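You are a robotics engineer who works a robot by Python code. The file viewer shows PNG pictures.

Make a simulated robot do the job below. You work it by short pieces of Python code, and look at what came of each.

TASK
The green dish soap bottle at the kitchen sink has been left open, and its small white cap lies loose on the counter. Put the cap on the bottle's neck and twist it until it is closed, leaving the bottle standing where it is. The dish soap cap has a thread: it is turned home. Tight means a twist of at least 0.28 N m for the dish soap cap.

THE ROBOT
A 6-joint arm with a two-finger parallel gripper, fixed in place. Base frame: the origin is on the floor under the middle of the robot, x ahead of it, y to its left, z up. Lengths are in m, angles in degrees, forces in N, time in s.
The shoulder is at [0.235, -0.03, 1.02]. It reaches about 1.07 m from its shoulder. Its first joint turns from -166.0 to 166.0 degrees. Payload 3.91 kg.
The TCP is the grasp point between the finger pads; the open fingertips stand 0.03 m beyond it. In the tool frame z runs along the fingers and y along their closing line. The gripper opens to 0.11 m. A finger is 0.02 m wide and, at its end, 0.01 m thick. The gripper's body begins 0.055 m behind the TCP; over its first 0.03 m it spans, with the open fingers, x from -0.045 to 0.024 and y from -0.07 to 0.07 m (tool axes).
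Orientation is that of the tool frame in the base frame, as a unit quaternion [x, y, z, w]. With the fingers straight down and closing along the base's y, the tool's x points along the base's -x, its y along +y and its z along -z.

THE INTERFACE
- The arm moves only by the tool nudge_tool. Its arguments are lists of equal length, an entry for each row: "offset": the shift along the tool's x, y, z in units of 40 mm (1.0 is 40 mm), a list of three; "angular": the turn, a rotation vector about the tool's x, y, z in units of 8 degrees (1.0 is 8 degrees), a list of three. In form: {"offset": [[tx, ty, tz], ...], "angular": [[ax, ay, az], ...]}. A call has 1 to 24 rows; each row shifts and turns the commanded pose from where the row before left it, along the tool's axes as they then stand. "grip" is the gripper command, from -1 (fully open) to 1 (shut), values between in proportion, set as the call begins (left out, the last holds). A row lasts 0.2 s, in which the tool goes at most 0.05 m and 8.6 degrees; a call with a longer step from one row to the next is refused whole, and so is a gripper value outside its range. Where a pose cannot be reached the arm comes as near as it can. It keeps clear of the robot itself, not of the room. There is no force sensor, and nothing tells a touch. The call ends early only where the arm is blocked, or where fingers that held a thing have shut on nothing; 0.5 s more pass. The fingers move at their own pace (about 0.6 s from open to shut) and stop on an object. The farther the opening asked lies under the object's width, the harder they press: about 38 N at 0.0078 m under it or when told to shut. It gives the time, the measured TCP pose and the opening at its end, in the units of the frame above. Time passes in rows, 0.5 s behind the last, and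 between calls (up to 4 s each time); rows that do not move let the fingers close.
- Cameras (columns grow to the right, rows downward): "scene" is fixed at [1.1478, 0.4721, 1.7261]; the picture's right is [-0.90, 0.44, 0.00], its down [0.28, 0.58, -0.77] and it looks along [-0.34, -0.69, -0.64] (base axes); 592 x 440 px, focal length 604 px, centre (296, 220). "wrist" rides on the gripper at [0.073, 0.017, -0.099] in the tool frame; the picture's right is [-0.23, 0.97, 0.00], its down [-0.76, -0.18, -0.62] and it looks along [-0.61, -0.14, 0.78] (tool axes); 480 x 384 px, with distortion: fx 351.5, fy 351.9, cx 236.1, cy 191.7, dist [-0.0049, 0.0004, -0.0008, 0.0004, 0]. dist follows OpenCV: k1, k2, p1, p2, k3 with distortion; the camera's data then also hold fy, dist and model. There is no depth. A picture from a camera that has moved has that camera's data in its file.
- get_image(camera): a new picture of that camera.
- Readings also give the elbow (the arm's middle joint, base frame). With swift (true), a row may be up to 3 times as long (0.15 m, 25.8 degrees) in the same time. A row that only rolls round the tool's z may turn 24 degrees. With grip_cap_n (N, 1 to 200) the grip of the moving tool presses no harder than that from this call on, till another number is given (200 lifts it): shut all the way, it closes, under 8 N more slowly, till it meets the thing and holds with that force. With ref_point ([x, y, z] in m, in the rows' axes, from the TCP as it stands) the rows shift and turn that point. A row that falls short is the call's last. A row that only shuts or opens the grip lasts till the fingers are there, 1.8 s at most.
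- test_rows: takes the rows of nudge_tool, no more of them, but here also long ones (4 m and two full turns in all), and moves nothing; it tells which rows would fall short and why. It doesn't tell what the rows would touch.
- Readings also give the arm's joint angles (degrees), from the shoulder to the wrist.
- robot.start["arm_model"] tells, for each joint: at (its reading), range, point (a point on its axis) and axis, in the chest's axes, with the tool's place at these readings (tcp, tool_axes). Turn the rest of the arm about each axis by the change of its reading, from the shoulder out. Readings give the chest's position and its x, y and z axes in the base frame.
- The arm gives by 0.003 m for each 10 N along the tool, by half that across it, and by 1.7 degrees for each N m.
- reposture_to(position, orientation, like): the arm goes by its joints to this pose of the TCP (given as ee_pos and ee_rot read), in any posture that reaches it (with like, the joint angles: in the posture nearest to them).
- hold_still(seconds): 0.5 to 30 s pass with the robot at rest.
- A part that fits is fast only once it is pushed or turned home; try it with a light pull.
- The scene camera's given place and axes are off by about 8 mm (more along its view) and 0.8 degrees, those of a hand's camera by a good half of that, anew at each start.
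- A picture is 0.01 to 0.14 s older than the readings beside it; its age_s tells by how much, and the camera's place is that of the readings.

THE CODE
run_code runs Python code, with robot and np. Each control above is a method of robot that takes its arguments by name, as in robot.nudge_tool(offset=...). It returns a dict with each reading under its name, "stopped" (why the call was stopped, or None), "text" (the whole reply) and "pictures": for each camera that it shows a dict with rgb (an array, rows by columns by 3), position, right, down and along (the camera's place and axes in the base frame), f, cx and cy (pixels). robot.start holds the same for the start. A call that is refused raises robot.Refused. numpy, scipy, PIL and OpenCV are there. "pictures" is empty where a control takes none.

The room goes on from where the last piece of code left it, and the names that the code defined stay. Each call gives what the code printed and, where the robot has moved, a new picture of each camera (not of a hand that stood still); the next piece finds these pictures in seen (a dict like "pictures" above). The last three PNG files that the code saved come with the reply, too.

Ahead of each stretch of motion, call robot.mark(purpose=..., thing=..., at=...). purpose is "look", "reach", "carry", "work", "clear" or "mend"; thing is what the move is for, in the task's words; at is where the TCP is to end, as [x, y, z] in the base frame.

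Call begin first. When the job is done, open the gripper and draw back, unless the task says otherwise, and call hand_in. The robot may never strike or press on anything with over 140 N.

Request:
begin()

```text
The code runs in /workdir/runs/start0.
clock: 0.0
ee_pos: [0.5896, -0.0441, 1.387]
ee_rot: [0.0, 1.0, 0.0, 0.0]
grip_width: 0.1103
joint angles: [2.4, -12.5, 0.0, 88.5, 0.0, 104.0, -2.4]
elbow: [0.1806, -0.0287, 1.4489]
chest position: [0.2346, -0.0006, 1.019]
chest axes: [[1.0, 0.0, -0.0001], [0.0, 1.0, 0.0], [0.0001, 0.0, 1.0]]
at 0 s; pictures: scene, wrist
```

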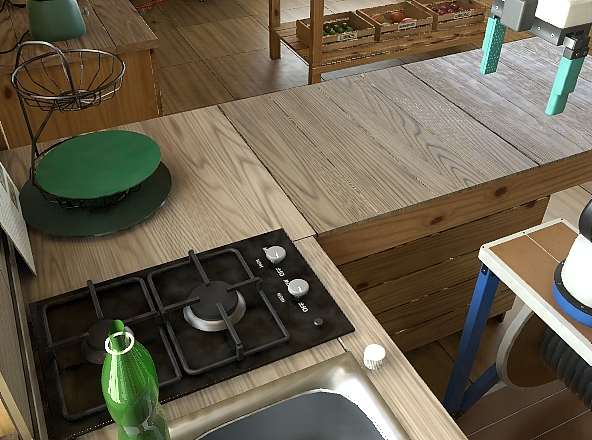

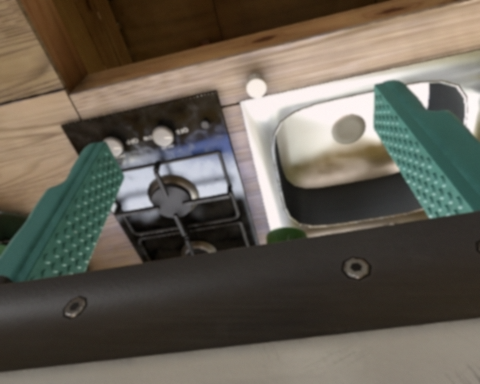

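```python
from PIL import Image
import cv2
s=robot.start
for k,v in s.items():
    if k!='pictures': print(k,v)
for c,p in s['pictures'].items():
    print(c,{k:v for k,v in p.items() if k!='rgb'})
def crop(p,x0,y0,x1,y1,sc,name):
    im=Image.fromarray(p['rgb'] if isinstance(p,dict) else p).crop((x0,y0,x1,y1)).resize(((x1-x0)*sc,(y1-y0)*sc),Image.BICUBIC); im.save(name)
crop(s['pictures']['scene'],70,300,200,440,7,'a.png')
crop(s['pictures']['scene'],340,325,410,390,12,'b.png')
crop(s['pictures']['wrist'],200,50,360,260,5,'c.png')
```

```text
stopped None
text clock: 0.0
ee_pos: [0.5896, -0.0441, 1.387]
ee_rot: [0.0, 1.0, 0.0, 0.0]
grip_width: 0.1103
joint angles: [2.4, -12.5, 0.0, 88.5, 0.0, 104.0, -2.4]
elbow: [0.1806, -0.0287, 1.4489]
chest position: [0.2346, -0.0006, 1.019]
chest axes: [[1.0, 0.0, -0.0001], [0.0, 1.0, 0.0], [0.0001, 0.0, 1.0]]
clock 0.0
ee_pos [0.5896, -0.0441, 1.387]
ee_rot [0.0, 1.0, 0.0, 0.0]
grip_width 0.1103
joint angles [2.4, -12.5, 0.0, 88.5, 0.0, 104.0, -2.4]
elbow [0.1806, -0.0287, 1.4489]
chest position [0.2346, -0.0006, 1.019]
chest axes [[1.0, 0.0, -0.0001], [0.0, 1.0, 0.0], [0.0001, 0.0, 1.0]]
arm_model {'at': [2.38, -12.54, 0.0, 88.54, 0.0, 104.0, -2.36], 'range': [[-164.0, 164.0], [-84.0, 118.0], [0.0, 0.0], [2.0, 147.0], [-164.0, 164.0], [-115.0, 115.0], [-172.0, 172.0]], 'point': [[-0.0001, -0.03, -0.1499], [-0.0001, -0.03, 0.0001], [-0.0281, -0.0288, 0.126], [-0.053, -0.0278, 0.4288], [0.0704, -0.0329, 0.5023], [0.3538, -0.0447, 0.5731], [0.3538, -0.0447, 0.5031]], 'axis': [[0.0001, 0.0, -1.0], [0.0415, 0.9991, 0.0], [0.0, 0.0, 0.0], [0.0415, 0.9991, 0.0], [0.9694, -0.0403, 0.242], [0.0415, 0.9991, 0.0], [0.0001, 0.0, -1.0]], 'slides': [False, False, False, False, False, False, False], 'tcp': [0.3539, -0.0447, 0.3681], 'tool_axes':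 [[-1.0, 0.0003, -0.0001], [0.0003, 1.0, 0.0], [0.0001, 0.0, -1.0]]}
scene {'position': array([1.1478, 0.4721, 1.7261]), 'right': array([-0.8965,  0.4431,  0.    ]), 'down': array([ 0.2843,  0.5752, -0.767 ]), 'along': array([-0.3399, -0.6876, -0.6416]), 'f': 604.4, 'cx': 296.0, 'cy': 220.0, 'age_s': 0.075}
wrist {'position': array([ 0.5153, -0.0283,  1.4853]), 'right': array([2.273e-01, 9.738e-01, 3.000e-04]), 'down': array([ 0.7617, -0.178 ,  0.623 ]), 'along': array([ 0.6067, -0.1413, -0.7822]), 'f': 351.5, 'cx': 236.1, 'cy': 191.7, 'fy': 351.9, 'dist': array([-0.0049,  0.0004, -0.0008,  0.0004,  0.    ]), 'model': 'radial', 'age_s': 0.054}
at 0 s; pictures: a.png, b.png, c.png
```

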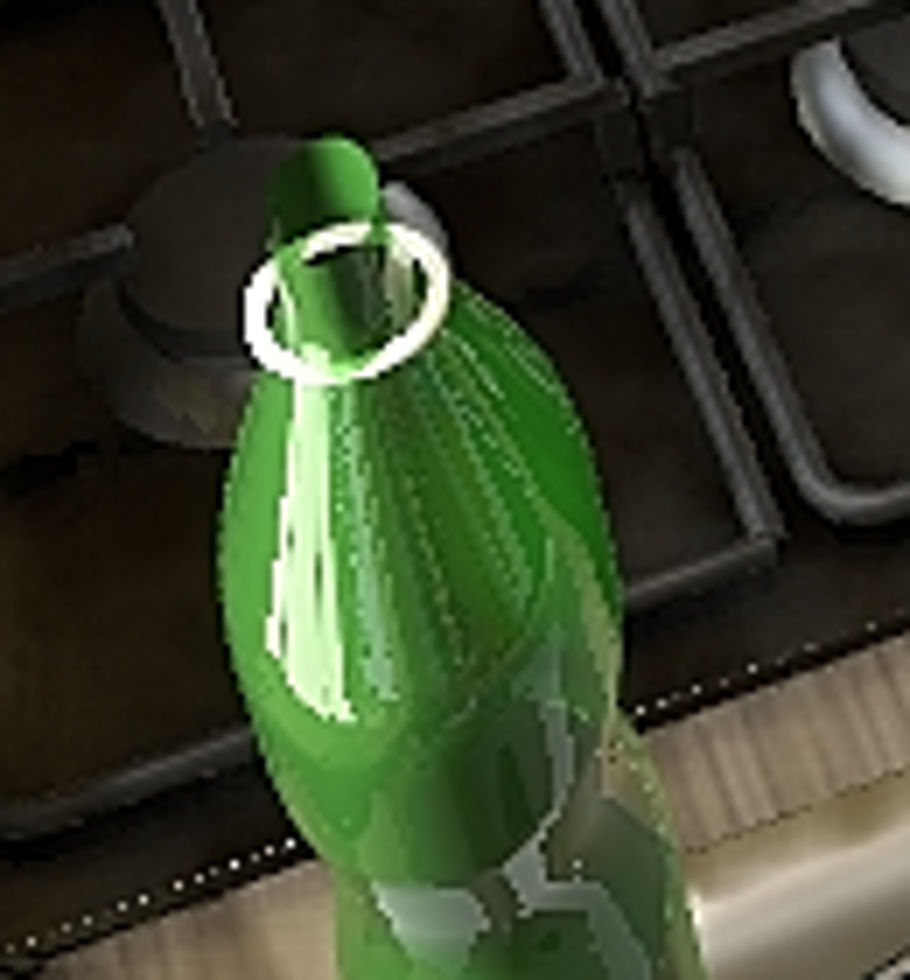

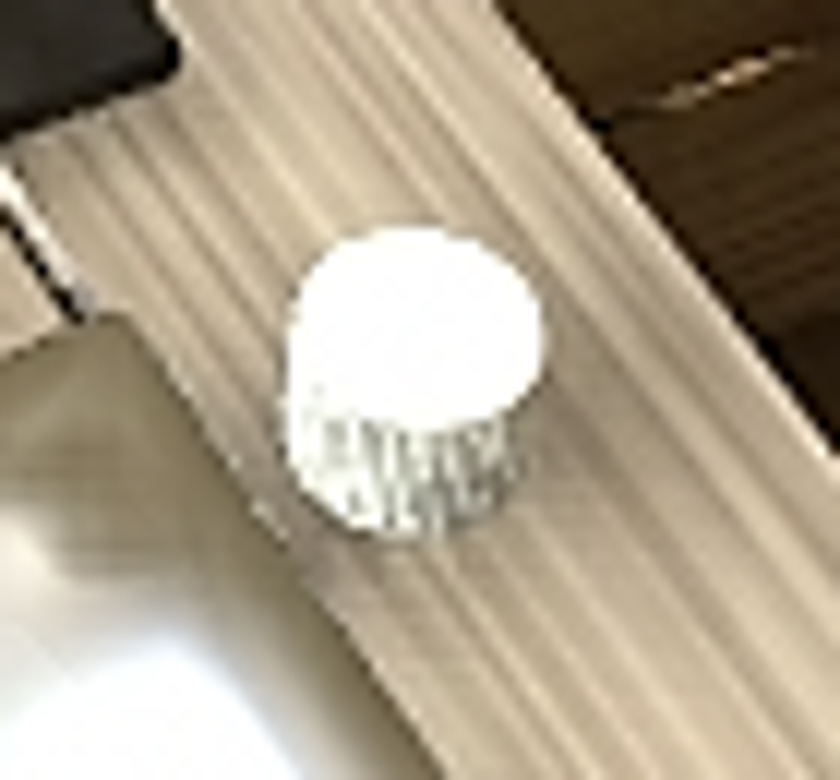

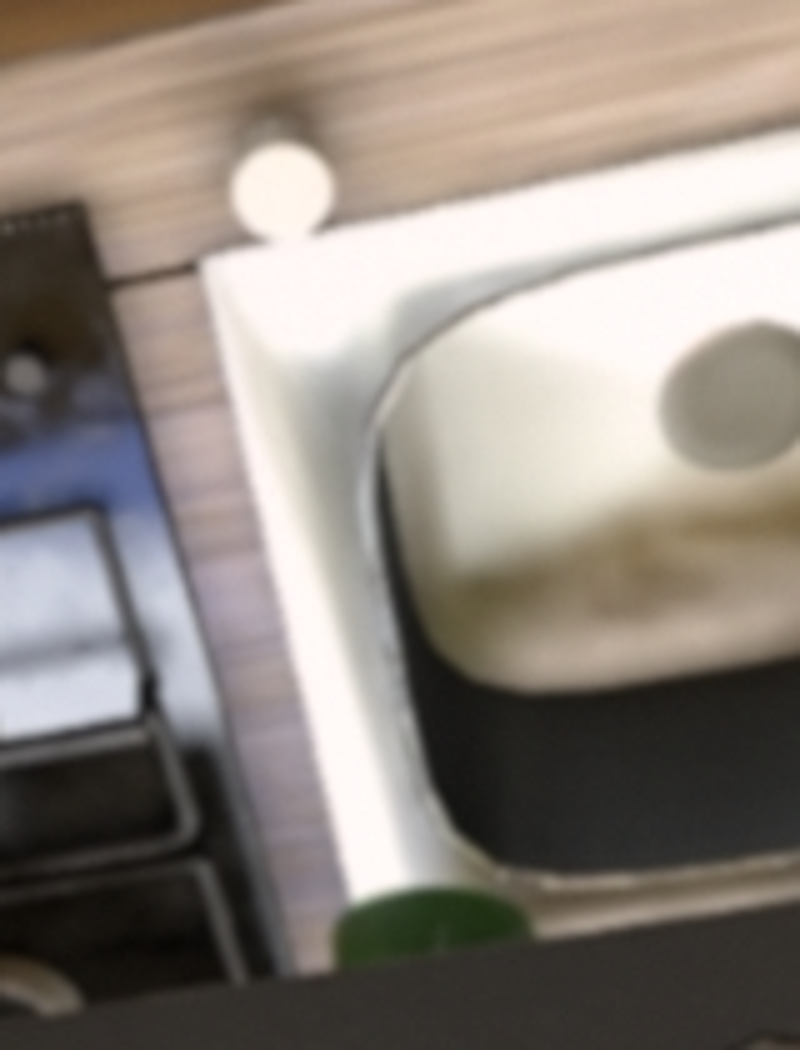

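```python
from scipy.spatial.transform import Rotation as Rot
np.set_printoptions(precision=4,suppress=True)
def ray(p,u,v):
    # u,v in continuous coords (pixel edge at 0)
    if 'dist' in p:
        K=np.array([[p['f'],0,p['cx']],[0,p['fy'],p['cy']],[0,0,1]])
        x,y=cv2.undistortPoints(np.array([[[u,v]]],float),K,np.array(p['dist']))[0,0]
    else:
        x=(u-p['cx'])/p['f'];y=(v-p['cy'])/p['f']
    d=p['along']+x*p['right']+y*p['down']
    return np.array(p['position']),d/np.linalg.norm(d)
def proj(p,X):
    X=np.atleast_2d(X)-p['position']
    z=X@p['along'];x=X@p['right']/z;y=X@p['down']/z
    if 'dist' in p:
        k1,k2,p1,p2,k3=p['dist'];r2=x*x+y*y
        xd=x*(1+k1*r2+k2*r2*r2)+2*p1*x*y+p2*(r2+2*x*x);yd=y*(1+k1*r2+k2*r2*r2)+p1*(r2+2*y*y)+2*p2*x*y
        return np.c_[p['cx']+p['f']*xd,p['cy']+p['fy']*yd]
    return np.c_[p['cx']+p['f']*x,p['cy']+p['f']*y]
def tri(rays):
    A=np.zeros((3,3));b=np.zeros(3)
    for o,d in rays:
        M=np.eye(3)-np.outer(d,d);A+=M;b+=M@o
    X=np.linalg.solve(A,b)
    return X,[float(np.linalg.norm(np.cross(X-o,d))) for o,d in rays]
def atz(r,z):
    o,d=r;return o+d*(z-o[2])/d[2]
S0=s['pictures']['scene'];W0=s['pictures']['wrist']
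print('cap',tri([ray(S0,374.8,352.3),ray(W0,256.6,88)]))
print('hob corner',tri([ray(S0,355.2,330.3),ray(W0,216.4,90.6)]))
print('sink corner',tri([ray(S0,350,351),ray(W0,240,101.8)]))
print('hob corner2',tri([ray(S0,282.5,228),ray(W0,62,125)]))
print('knob',tri([ray(S0,298,286),ray(W0,163,136)]))
for z in [1.05,1.1,1.15,1.2]:
    print(z,atz(ray(S0,70+347/7,300+303/7),z),atz(ray(S0,70+323/7,300+180/7),z))
for z in [0.9,0.92,0.94]: print(atz(ray(W0,286,228),z))
Image.fromarray(S0['rgb']).resize((1184,880),Image.BICUBIC).save('a.png')
Image.fromarray(W0['rgb']).resize((1200,960),Image.BICUBIC).save('b.png')
```

```text
cap (array([ 0.7498, -0.0436,  0.9053]), [0.0049004140490299854, 0.004900414049029985])
hob corner (array([ 0.7457, -0.1137,  0.8857]), [0.005810773224465586, 0.005810773224465387])
sink corner (array([ 0.7765, -0.0782,  0.8847]), [0.005237177406237935, 0.005237177406237875])
hob corner2 (array([ 0.7437, -0.4139,  0.8927]), [0.0028136796009187, 0.0028136796009189066])
knob (array([ 0.7987, -0.2307,  0.9125]), [0.0030711326993981387, 0.0030711326993979825])
1.05 [ 1.1307 -0.1206  1.05  ] [ 1.1274 -0.1544  1.05  ]
1.1 [ 1.1319 -0.0768  1.1   ] [ 1.1289 -0.1081  1.1   ]
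1.15 [ 1.1332 -0.0329  1.15  ] [ 1.1304 -0.0617  1.15  ]
1.2 [1.1345 0.0109 1.2   ] [ 1.1319 -0.0154  1.2   ]
[ 1.1004 -0.0458  0.9   ]
[ 1.0804 -0.0452  0.92  ]
[ 1.0604 -0.0446  0.94  ]
at 0 s; pictures: a.png, b.png
```

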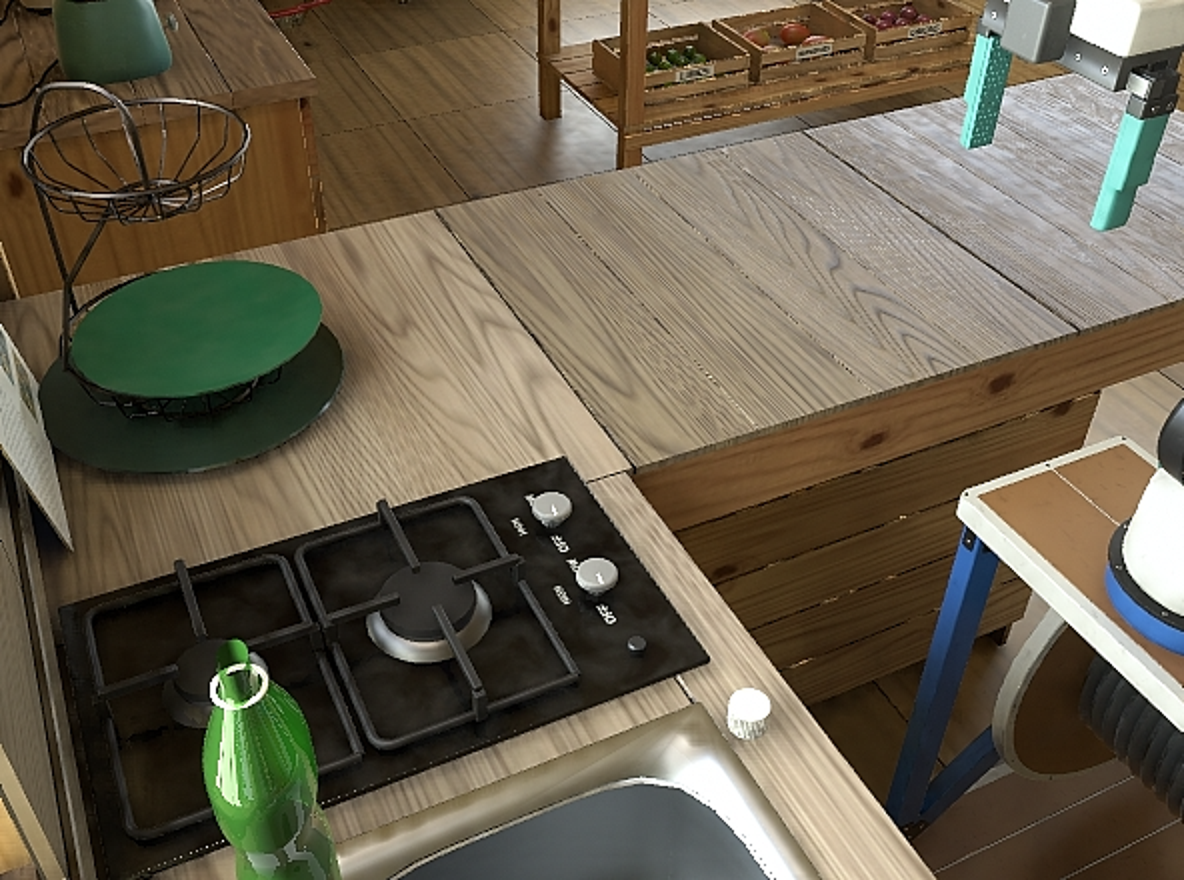

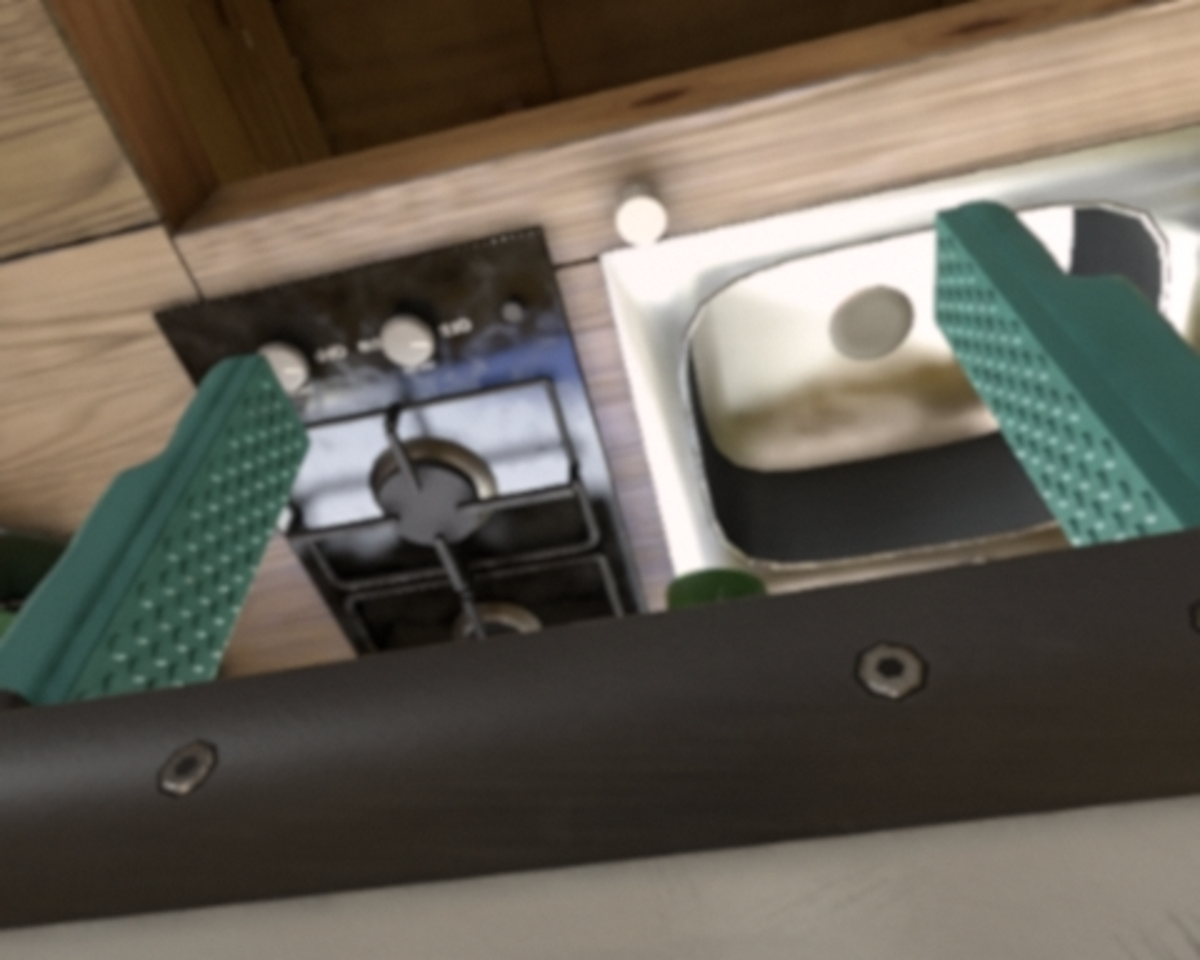

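```python
from scipy.optimize import least_squares
from scipy.spatial.transform import Slerp
am=s['arm_model'];chest=np.array(s['chest position'])
def fk(q):
    R=np.eye(3);t=np.zeros(3)
    for i in range(7):
        a=np.array(am['axis'][i]);
        if np.linalg.norm(a)<.5: continue
        p=np.array(am['point'][i]);Ri=Rot.from_rotvec(a/np.linalg.norm(a)*np.radians(q[i]-am['at'][i])).as_matrix()
        t=R@(p-Ri@p)+t;R=R@Ri
    return R@np.array(am['tcp'])+t+chest, R@np.array(am['tool_axes']).T
idx=[0,1,3,4,5,6]
lo=np.array([am['range'][i][0] for i in idx]);hi=np.array([am['range'][i][1] for i in idx])
def ik(P,R,q0):
    def f(x):
        q=np.zeros(7);q[idx]=x;p,r=fk(q)
        return np.r_[(p-P)*100,Rot.from_matrix(r@R.T).as_rotvec()*20]
    o=least_squares(f,np.clip(np.array(q0)[idx],lo+.01,hi-.01),bounds=(lo,hi))
    q=np.zeros(7);q[idx]=o.x
    return q,np.linalg.norm(o.fun)
R0=Rot.from_quat([0,1,0,0]).as_matrix()
def ori(t,h): return (Rot.from_euler('z',h,degrees=True)*Rot.from_euler('y',-t,degrees=True)).as_matrix()@R0
np.set_printoptions(precision=4,suppress=True,linewidth=150)
for t in [45,50,55,60]:
    print('tilt',t)
    R=ori(t,50);q,e=ik(np.array([.75,-.044,.897])-.02*R[:,2],R,[10,20,0,130,-60,40,30]);print(' cap',q.round(0),round(e,3))
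    q=[5,60,0,30,-40,50,10]
    for h in [65,60,55,50,45,25,0,-25,-45,-50,-55,-60]:
        R=ori(t,h);q,e=ik(np.array([1.133,-.045,1.16])-.02*R[:,2],R,np.array(q)+[0,-5,0,10,0,0,0]);
        q2,e2=ik(np.array([1.133,-.045,1.20])-.02*R[:,2],R,np.array(q)+[0,-5,0,10,0,0,0])
        print('  ',h,q.round(0),round(e,3),'| hover',q2[3].round(0),round(e2,3))
for uv in [(315,237),(400,350),(465,437),(30,303),(52,437),(20,300),(42,437)]: print(uv,atz(ray(S0,*uv),.882))
```

```text
tilt 45
 cap [  18.   20.    0.  130. -100.  -42.   44.] 0.0
   65 [ 11.  65.   0.  11.  44.  85. -70.] 2.369 | hover 11.0 3.358
   60 [ 11.  65.   0.  11.  42.  84. -66.] 1.494 | hover 11.0 2.496
   55 [ 10.  64.   0.  11.  40.  82. -62.] 0.65 | hover 11.0 1.665
   50 [ 10.  60.   0.  19.  39.  77. -60.] 0.0 | hover 11.0 0.873
   45 [  9.  54.   0.  31.  38.  70. -60.] 0.0 | hover 11.0 0.124
   25 [  6.  44.   0.  49.  29.  50. -42.] 0.0 | hover 43.0 0.0
   0 [ 1. 40.  0. 56.  1. 39. -2.] 0.0 | hover 50.0 0.0
   -25 [ -4.  43.   0.  50. -27.  49.  40.] 0.0 | hover 44.0 0.0
   -45 [ -7.  52.   0.  34. -37.  67.  59.] 0.0 | hover 19.0 0.0
   -50 [ -8.  57.   0.  25. -38.  74.  61.] 0.0 | hover 11.0 0.592
   -55 [ -8.  64.   0.  11. -40.  82.  61.] 0.349 | hover 11.0 1.369
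   -60 [ -9.  65.   0.  11. -41.  83.  65.] 1.18 | hover 11.0 2.187
tilt 50
 cap [ 20.  21.   0. 131. -95. -46.  37.] 0.0
   65 [ 12.  66.   0.  11.  48.  85. -71.] 1.829 | hover 11.0 2.781
   60 [ 11.  66.   0.  11.  47.  83. -68.] 0.874 | hover 11.0 1.84
   55 [ 11.  63.   0.  16.  45.  80. -65.] 0.0 | hover 11.0 0.93
   50 [ 11.  55.   0.  31.  45.  71. -67.] 0.0 | hover 11.0 0.059
   45 [ 10.  51.   0.  39.  44.  64. -65.] 0.0 | hover 29.0 0.0
   25 [  7.  41.   0.  55.  36.  44. -49.] 0.0 | hover 50.0 0.0
   0 [ 1. 38.  0. 62.  2. 31. -2.] 0.0 | hover 57.0 0.0
   -25 [ -4.  41.   0.  56. -34.  42.  47.] 0.0 | hover 51.0 0.0
   -45 [ -8.  49.   0.  41. -44.  62.  64.] 0.0 | hover 32.0 0.0
   -50 [ -8.  53.   0.  34. -45.  68.  67.] 0.0 | hover 21.0 0.0
   -55 [ -9.  59.   0.  24. -45.  76.  67.] 0.0 | hover 11.0 0.606
   -60 [ -9.  65.   0.  11. -46.  83.  66.] 0.53 | hover 11.0 1.502
tilt 55
 cap [ 21.  23.   0. 132. -90. -51.  31.] 0.0
   65 [ 12.  67.   0.  11.  53.  84. -73.] 1.311 | hover 11.0 2.222
   60 [ 12.  66.   0.  11.  52.  83. -69.] 0.28 | hover 11.0 1.207
   55 [ 12.  57.   0.  29.  52.  74. -73.] 0.0 | hover 11.0 0.223
   50 [ 11.  52.   0.  38.  51.  67. -73.] 0.0 | hover 29.0 0.0
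   45 [ 11.  49.   0.  45.  51.  60. -71.] 0.0 | hover 38.0 0.0
   25 [  7.  40.   0.  60.  45.  38. -57.] 0.0 | hover 55.0 0.0
   0 [ 1. 36.  0. 67.  2. 22. -3.] 0.0 | hover 62.0 0.0
   -25 [ -5.  39.   0.  61. -43.  37.  55.] 0.0 | hover 56.0 0.0
   -45 [ -9.  48.   0.  47. -51.  58.  71.] 0.0 | hover 40.0 0.0
   -50 [ -9.  51.   0.  41. -51.  64.  72.] 0.0 | hover 32.0 0.0
   -55 [-10.  55.   0.  33. -52.  71.  73.] 0.0 | hover 19.0 0.0
   -60 [-10.  63.   0.  17. -52.  80.  71.] 0.0 | hover 11.0 0.841
tilt 60
 cap [ 23.  25.   0. 132. -87. -56.  26.] 0.0
   65 [ 13.  68.   0.  11.  58.  84. -74.] 0.819 | hover 11.0 1.685
   60 [ 13.  62.   0.  22.  58.  78. -76.] 0.0 | hover 11.0 0.602
   55 [ 12.  55.   0.  35.  58.  71. -78.] 0.0 | hover 25.0 0.0
   50 [ 12.  51.   0.  43.  58.  64. -79.] 0.0 | hover 36.0 0.0
   45 [ 11.  47.   0.  49.  58.  58. -78.] 0.0 | hover 44.0 0.0
   25 [  8.  39.   0.  65.  55.  35. -68.] 0.0 | hover 60.0 0.0
   0 [ 1. 35.  0. 71.  4. 14. -5.] 0.0 | hover 67.0 0.0
   -25 [ -5.  38.   0.  66. -55.  33.  66.] 0.0 | hover 61.0 0.0
   -45 [ -9.  46.   0.  51. -59.  55.  78.] 0.0 | hover 46.0 0.0
   -50 [-10.  49.   0.  46. -58.  62.  79.] 0.0 | hover 39.0 0.0
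   -55 [-10.  53.   0.  39. -58.  68.  79.] 0.0 | hover 30.0 0.0
   -60 [-11.  59.   0.  28. -58.  75.  77.] 0.0 | hover 11.0 0.211
(315, 237) [ 0.6895 -0.3648  0.882 ]
(400, 350) [ 0.6946 -0.0382  0.882 ]
(465, 437) [0.6981 0.1433 0.882 ]
(30, 303) [ 1.2537 -0.4361  0.882 ]
(52, 437) [ 1.262  -0.1354  0.882 ]
(20, 300) [ 1.2695 -0.4523  0.882 ]
(42, 437) [ 1.2757 -0.1422  0.882 ]
at 0 s; pictures: none, as the robot has not moved
```

```python
cmdP=np.array(s['ee_pos']);cmdR=R0.copy();last=s
def path(P0,R0_,P1,R1,n=None,v=0.04,w=7.0,ease=True):
    rv=Rot.from_matrix(R1@R0_.T).as_rotvec()
    if n is None:
        n=int(np.ceil(max(np.linalg.norm(P1-P0)/v,np.degrees(np.linalg.norm(rv))/w,1)))+(1 if ease else 0)
    wts=np.ones(n)
    if ease and n>=3: wts[0]=wts[-1]=.5
    u=np.cumsum(wts)/wts.sum()
    return [(P0+(P1-P0)*k,Rot.from_rotvec(rv*k).as_matrix()@R0_) for k in u]
def rows(poses):
    P,R=cmdP,cmdR;off=[];ang=[]
    for p,r in poses:
        off.append((R.T@(p-P)/0.04).tolist());ang.append((np.degrees(Rot.from_matrix(R.T@r).as_rotvec())/8).tolist());P,R=p,r
    return off,ang
log=[]
def report(r):
    Rm=Rot.from_quat(r['ee_rot']).as_matrix()
    print('t',r['clock'],'stopped',r['stopped'],'pos',r['ee_pos'],'err mm',((np.array(r['ee_pos'])-cmdP)*1000).round(2),'rot err',np.degrees(Rot.from_matrix(Rm@cmdR.T).as_rotvec()).round(2),'grip',r['grip_width'],'q',r['joint angles'])
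def go(poses,**kw):
    global cmdP,cmdR,last
    off,ang=rows(poses)
    r=robot.nudge_tool(offset=off,angular=ang,**kw)
    cmdP,cmdR=poses[-1][0].copy(),poses[-1][1].copy();last=r;log.append((cmdP,cmdR,r));report(r)
    return r
def gw(w): return 1-2*w/0.11
P1=np.array([0.645,-0.05,1.22]);R1=ori(44,27)
P2=np.array([0.735,-0.06,0.99]);R2=ori(55,45)
pa=path(cmdP,cmdR,P1,R1);pb=path(P1,R1,P2,R2)
q=s['joint angles']
for p,r in pa+pb:
    q,e=ik(p,r,q);print(q.round(0),round(e,3))
off,ang=rows(pa+pb);print(robot.test_rows(offset=off,angular=ang)['text'])
```

```text
[  3. -14.   0.  91.   1. 100.  -4.] 0.0
[  4. -16.   0.  96.   3.  92.  -8.] 0.0
[  5. -18.   0. 101.   5.  84. -13.] 0.0
[  7. -20.   0. 106.   9.  76. -19.] 0.0
[  9. -22.   0. 111.  13.  69. -26.] 0.0
[ 11. -23.   0. 116.  18.  62. -34.] 0.0
[ 13. -23.   0. 121.  25.  56. -44.] 0.0
[ 15. -24.   0. 125.  34.  51. -56.] 0.0
[ 17. -23.   0. 127.  40.  49. -63.] 0.0
[ 17. -22.   0. 129.  43.  47. -68.] 0.0
[ 18. -18.   0. 131.  50.  45. -79.] 0.0
[ 19. -14.   0. 133.  58.  44. -90.] 0.0
[  20.   -9.    0.  134.   65.   44. -101.] 0.0
[  20.   -4.    0.  134.   72.   44. -112.] 0.0
[  21.    2.    0.  134.   78.   46. -122.] 0.0
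[  21.    8.    0.  134.   83.   48. -131.] 0.0
[  21.   11.    0.  133.   85.   49. -135.] 0.0
every row is in reach
at 0 s; pictures: scene, wrist
```

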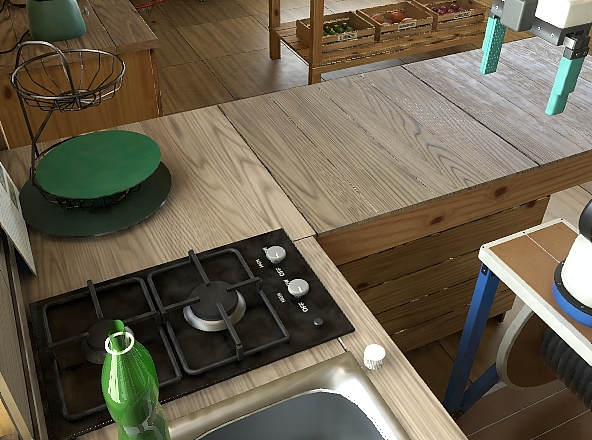

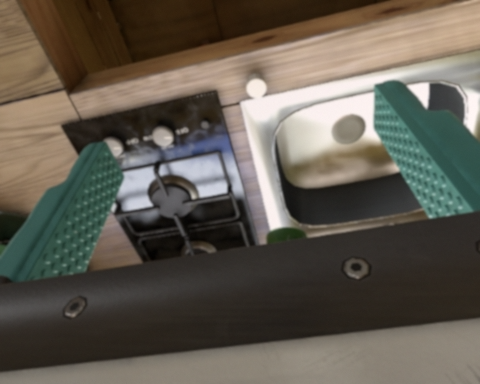

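```python
robot.mark(purpose="reach",thing="dish soap cap",at=[0.738,-0.056,0.908])
r=go(pa)
S1=r['pictures'].get('scene');W1=r['pictures'].get('wrist')
S1=robot.get_image(camera='scene')['pictures']['scene'];W1=robot.get_image(camera='wrist')['pictures']['wrist'];r1=r
Image.fromarray(W1['rgb']).resize((1200,960),Image.BICUBIC).save('b.png')
```

```text
t 2.2 stopped None pos [0.6446, -0.0509, 1.2203] err mm [-0.4 -0.9  0.3] rot err [0.24 0.06 0.18] grip 0.1103 q [17.0, -23.3, 0.0, 127.2, 40.0, 49.1, -63.7]
at 2 s; pictures: scene, wrist, b.png
```

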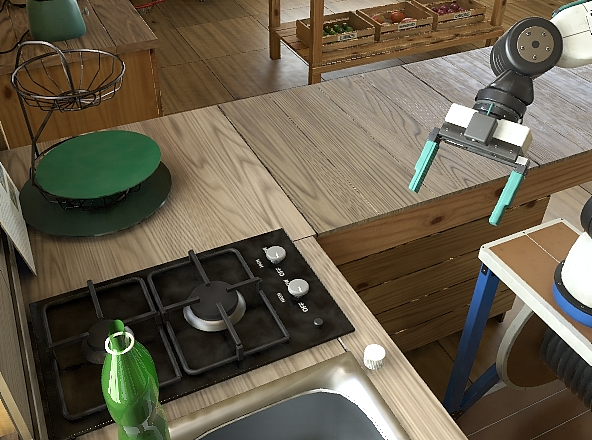

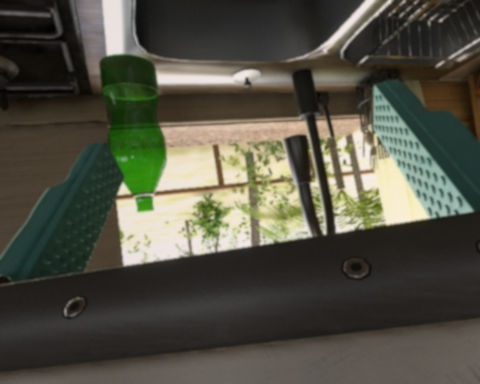

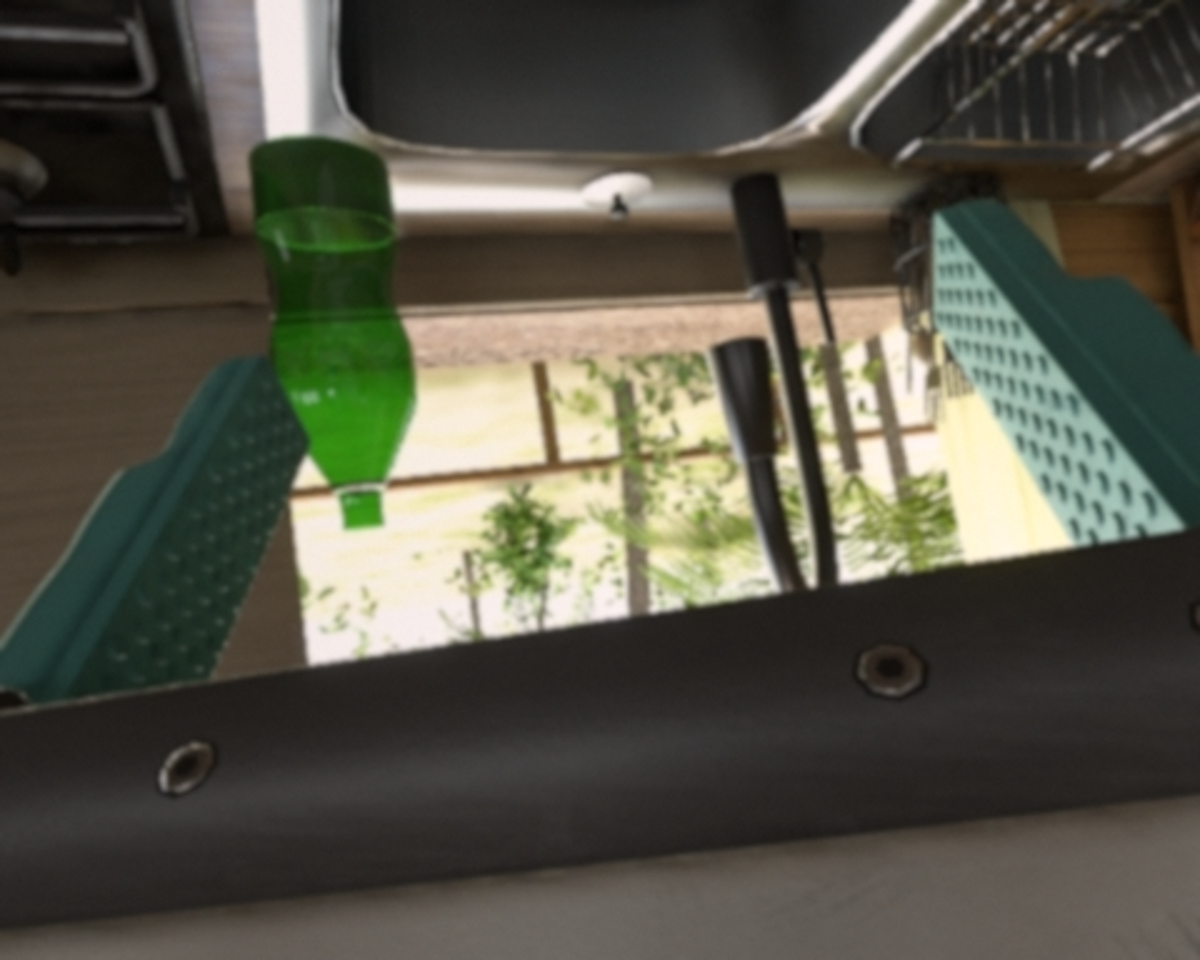

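```python
def avg(cam,n=6):
    ps=[robot.get_image(camera=cam)['pictures'][cam] for _ in range(n)]
    p=dict(ps[-1]);p['rgb']=np.mean([x['rgb'] for x in ps],0).round().astype(np.uint8);return p
W1=avg('wrist',3);S1=avg('scene',2)
print({k:v for k,v in W1.items() if k!='rgb'})
crop(W1,115,170,175,225,14,'a.png')
crop(S1,395,95,545,235,7,'b.png')
print('ring',tri([ray(S0,119.6,343.3),ray(W1,143.8,196)]))
print('top',tri([ray(S0,116.1,325.7),ray(W1,145.4,210)]))
print('tap base',atz(ray(W1,302,73),.885))
o,d=ray(W1,295,138);print([o+d*k for k in (.45,.5,.55,.6,.65)])
print('bottle base',atz(ray(W1,101,63),.885),atz(ray(W1,155,66),.885),atz(ray(W1,126,54.5),.885))
```

```text
{'position': array([ 0.5289, -0.0919,  1.2397]), 'right': array([-0.2985,  0.9409,  0.1599]), 'down': array([ 0.1847, -0.1073,  0.9769]), 'along': array([ 0.9363,  0.3211, -0.1417]), 'f': 351.5, 'cx': 236.1, 'cy': 191.7, 'fy': 351.9, 'dist': array([-0.0049,  0.0004, -0.0008,  0.0004,  0.    ]), 'model': 'radial', 'age_s': 0.045}
ring (array([ 1.1331, -0.0474,  1.1364]), [0.001916155826628112, 0.001916155826628246])
top (array([ 1.1308, -0.0496,  1.1623]), [0.0005382952255299817, 0.0005382952255301738])
tap base [1.1867 0.3372 0.885 ]
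[array([0.9055, 0.1254, 1.1239]), array([0.9474, 0.1495, 1.111 ]), array([0.9892, 0.1737, 1.0981]), array([1.0311, 0.1978, 1.0852]), array([1.0729, 0.222 , 1.0724])]
bottle base [ 1.1511 -0.093   0.885 ] [1.1603 0.0037 0.885 ] [ 1.122  -0.0499  0.885 ]
at 2 s; pictures: a.png, b.png
```

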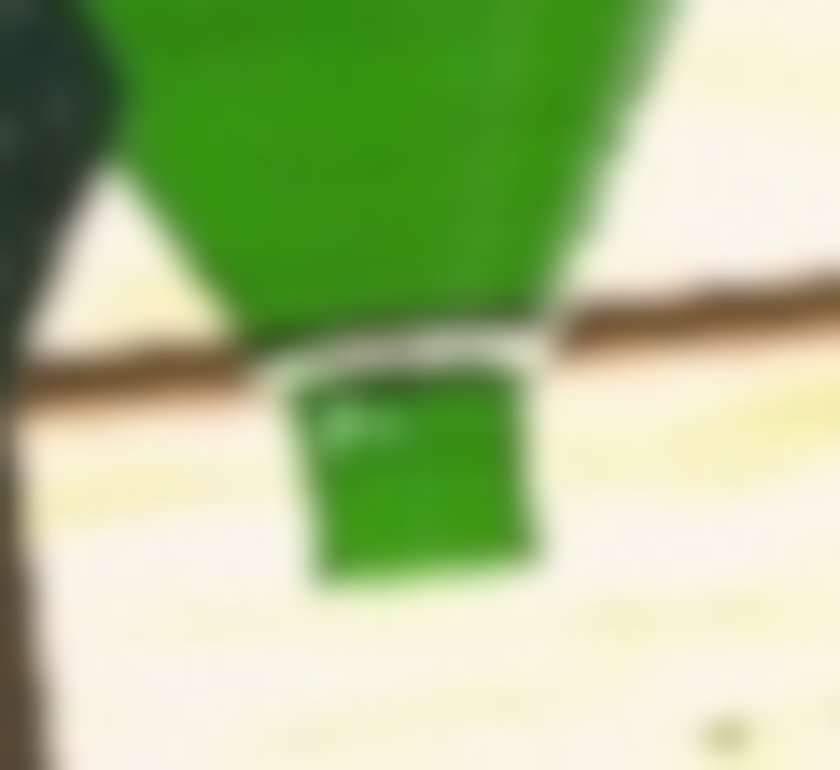

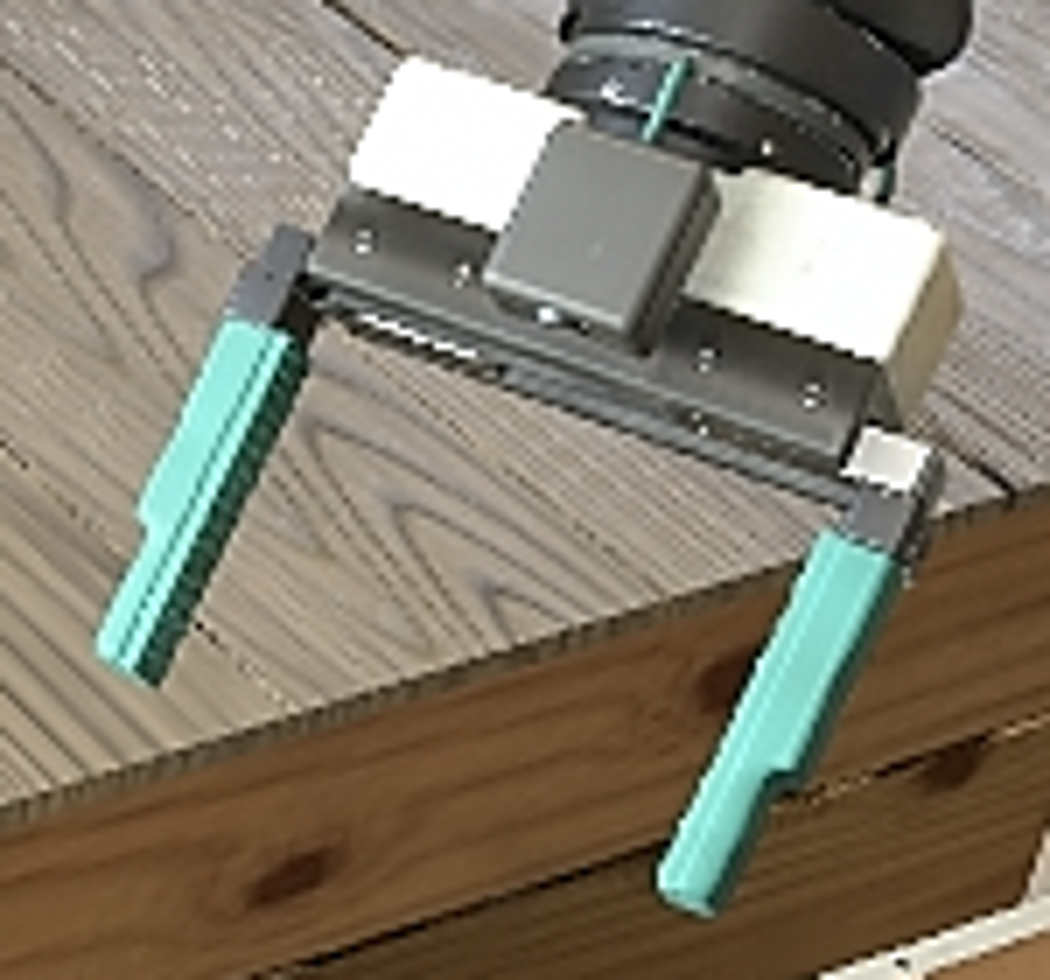

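```python
P2=np.array([0.7175,-0.0785,0.955]);R2=ori(55,45)
r2=go(path(cmdP,cmdR,P2,R2,v=0.035),grip=gw(0.07))
W2=avg('wrist',3);S2=avg('scene',2)
Image.fromarray(W2['rgb']).resize((1200,960),Image.BICUBIC).save('b.png')
crop(S2,330,230,490,390,6,'a.png')
```

```text
t 4.5 stopped None pos [0.718, -0.0793, 0.9552] err mm [ 0.5 -0.8  0.2] rot err [ 0.01 -0.01 -0.2 ] grip 0.0702 q [24.8, 14.8, 0.0, 135.3, 87.0, 50.2, -142.4]
at 4 s; pictures: scene, wrist, b.png, a.png
```

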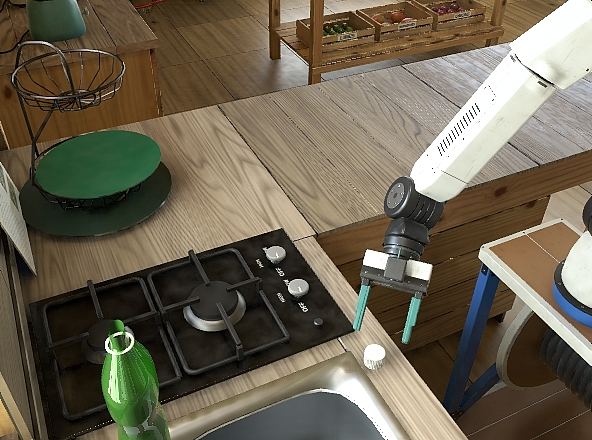

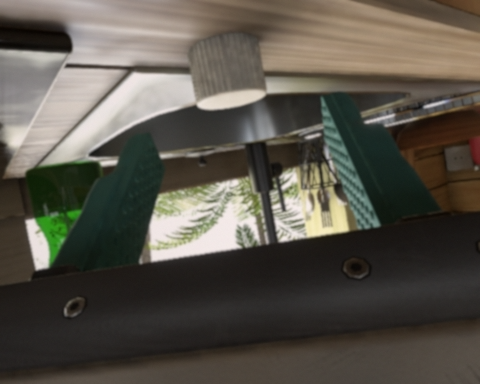

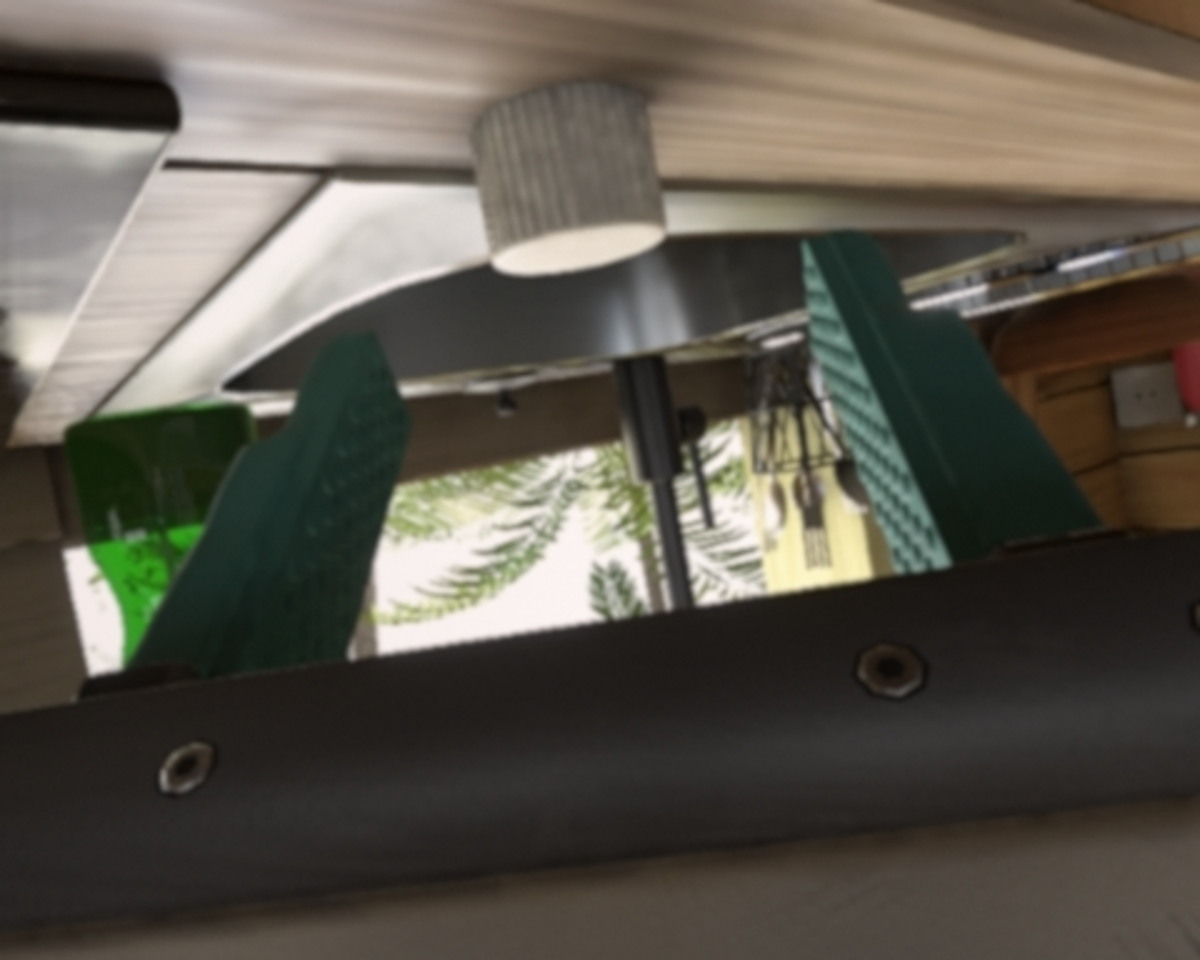

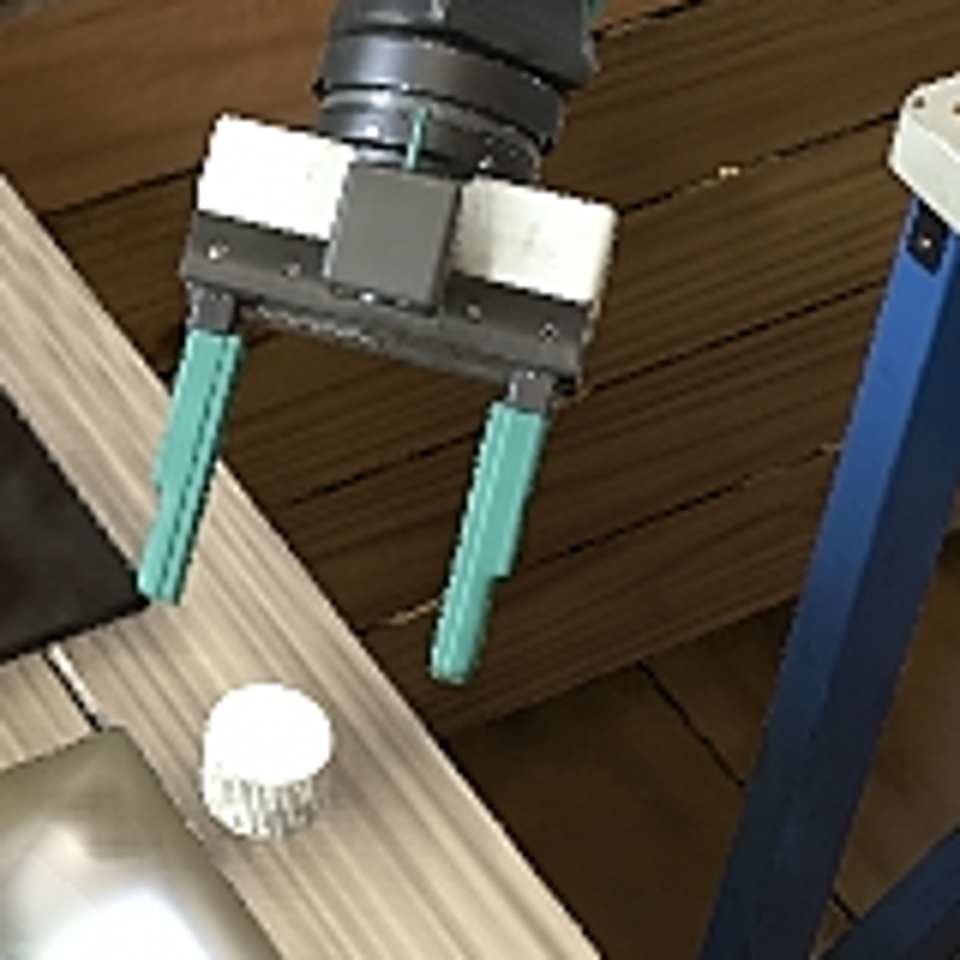

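```python
from PIL import ImageDraw
def zoom(p,x0,y0,x1,y1,sc,pts=None,gam=1.0,col=(255,0,0)):
    a=(255*(p['rgb']/255.)**gam).astype(np.uint8)
    im=Image.fromarray(a).crop((x0,y0,x1,y1)).resize(((x1-x0)*sc,(y1-y0)*sc),Image.BICUBIC)
    if pts is not None:
        d=ImageDraw.Draw(im)
        for u,v in pts:
            x=(u-x0)*sc;y=(v-y0)*sc;d.ellipse([x-1.5,y-1.5,x+1.5,y+1.5],fill=col)
    return im
def mont(ims,name,cols=2):
    w=max(i.width for i in ims);h=max(i.height for i in ims);n=len(ims)
    M=Image.new('RGB',(w*cols,h*((n+cols-1)//cols)))
    for k,i in enumerate(ims):M.paste(i,((k%cols)*w,(k//cols)*h))
    M.save(name)
def T(r): return np.array(r['ee_pos']),Rot.from_quat(r['ee_rot']).as_matrix()
def tips(r):
    P,R=T(r);w=r['grip_width']/2
    L=[[x,sy*(w+dy),.03] for sy in(-1,1) for x in(-.01,.01) for dy in (0,.01)]+[[x,sy*w,z] for sy in(-1,1) for x in(-.01,.01) for z in np.arange(-.03,.03,.005)]
    return P+np.array(L)@R.T
zoom(W2,175,20,285,120,9).save('a.png')
mont([zoom(W0,60,120,160,220,5,proj(W0,tips(s)),.7),zoom(W0,350,65,450,165,5,proj(W0,tips(s)),.7),zoom(W2,90,115,190,215,5,proj(W2,tips(r2)),.6),zoom(W2,300,75,400,175,5,proj(W2,tips(r2)),.6)],'b.png')
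mont([zoom(S0,465,35,515,85,8,proj(S0,tips(s))),zoom(S0,530,75,580,125,8,proj(S0,tips(s))),zoom(S1,395,150,445,200,8,proj(S1,tips(r1))),zoom(S1,475,185,525,235,8,proj(S1,tips(r1))),zoom(S2,335,290,385,340,8,proj(S2,tips(r2))),zoom(S2,385,300,435,350,8,proj(S2,tips(r2)))],'c.png',3)
```

```text
at 4 s; pictures: a.png, b.png, c.png
```

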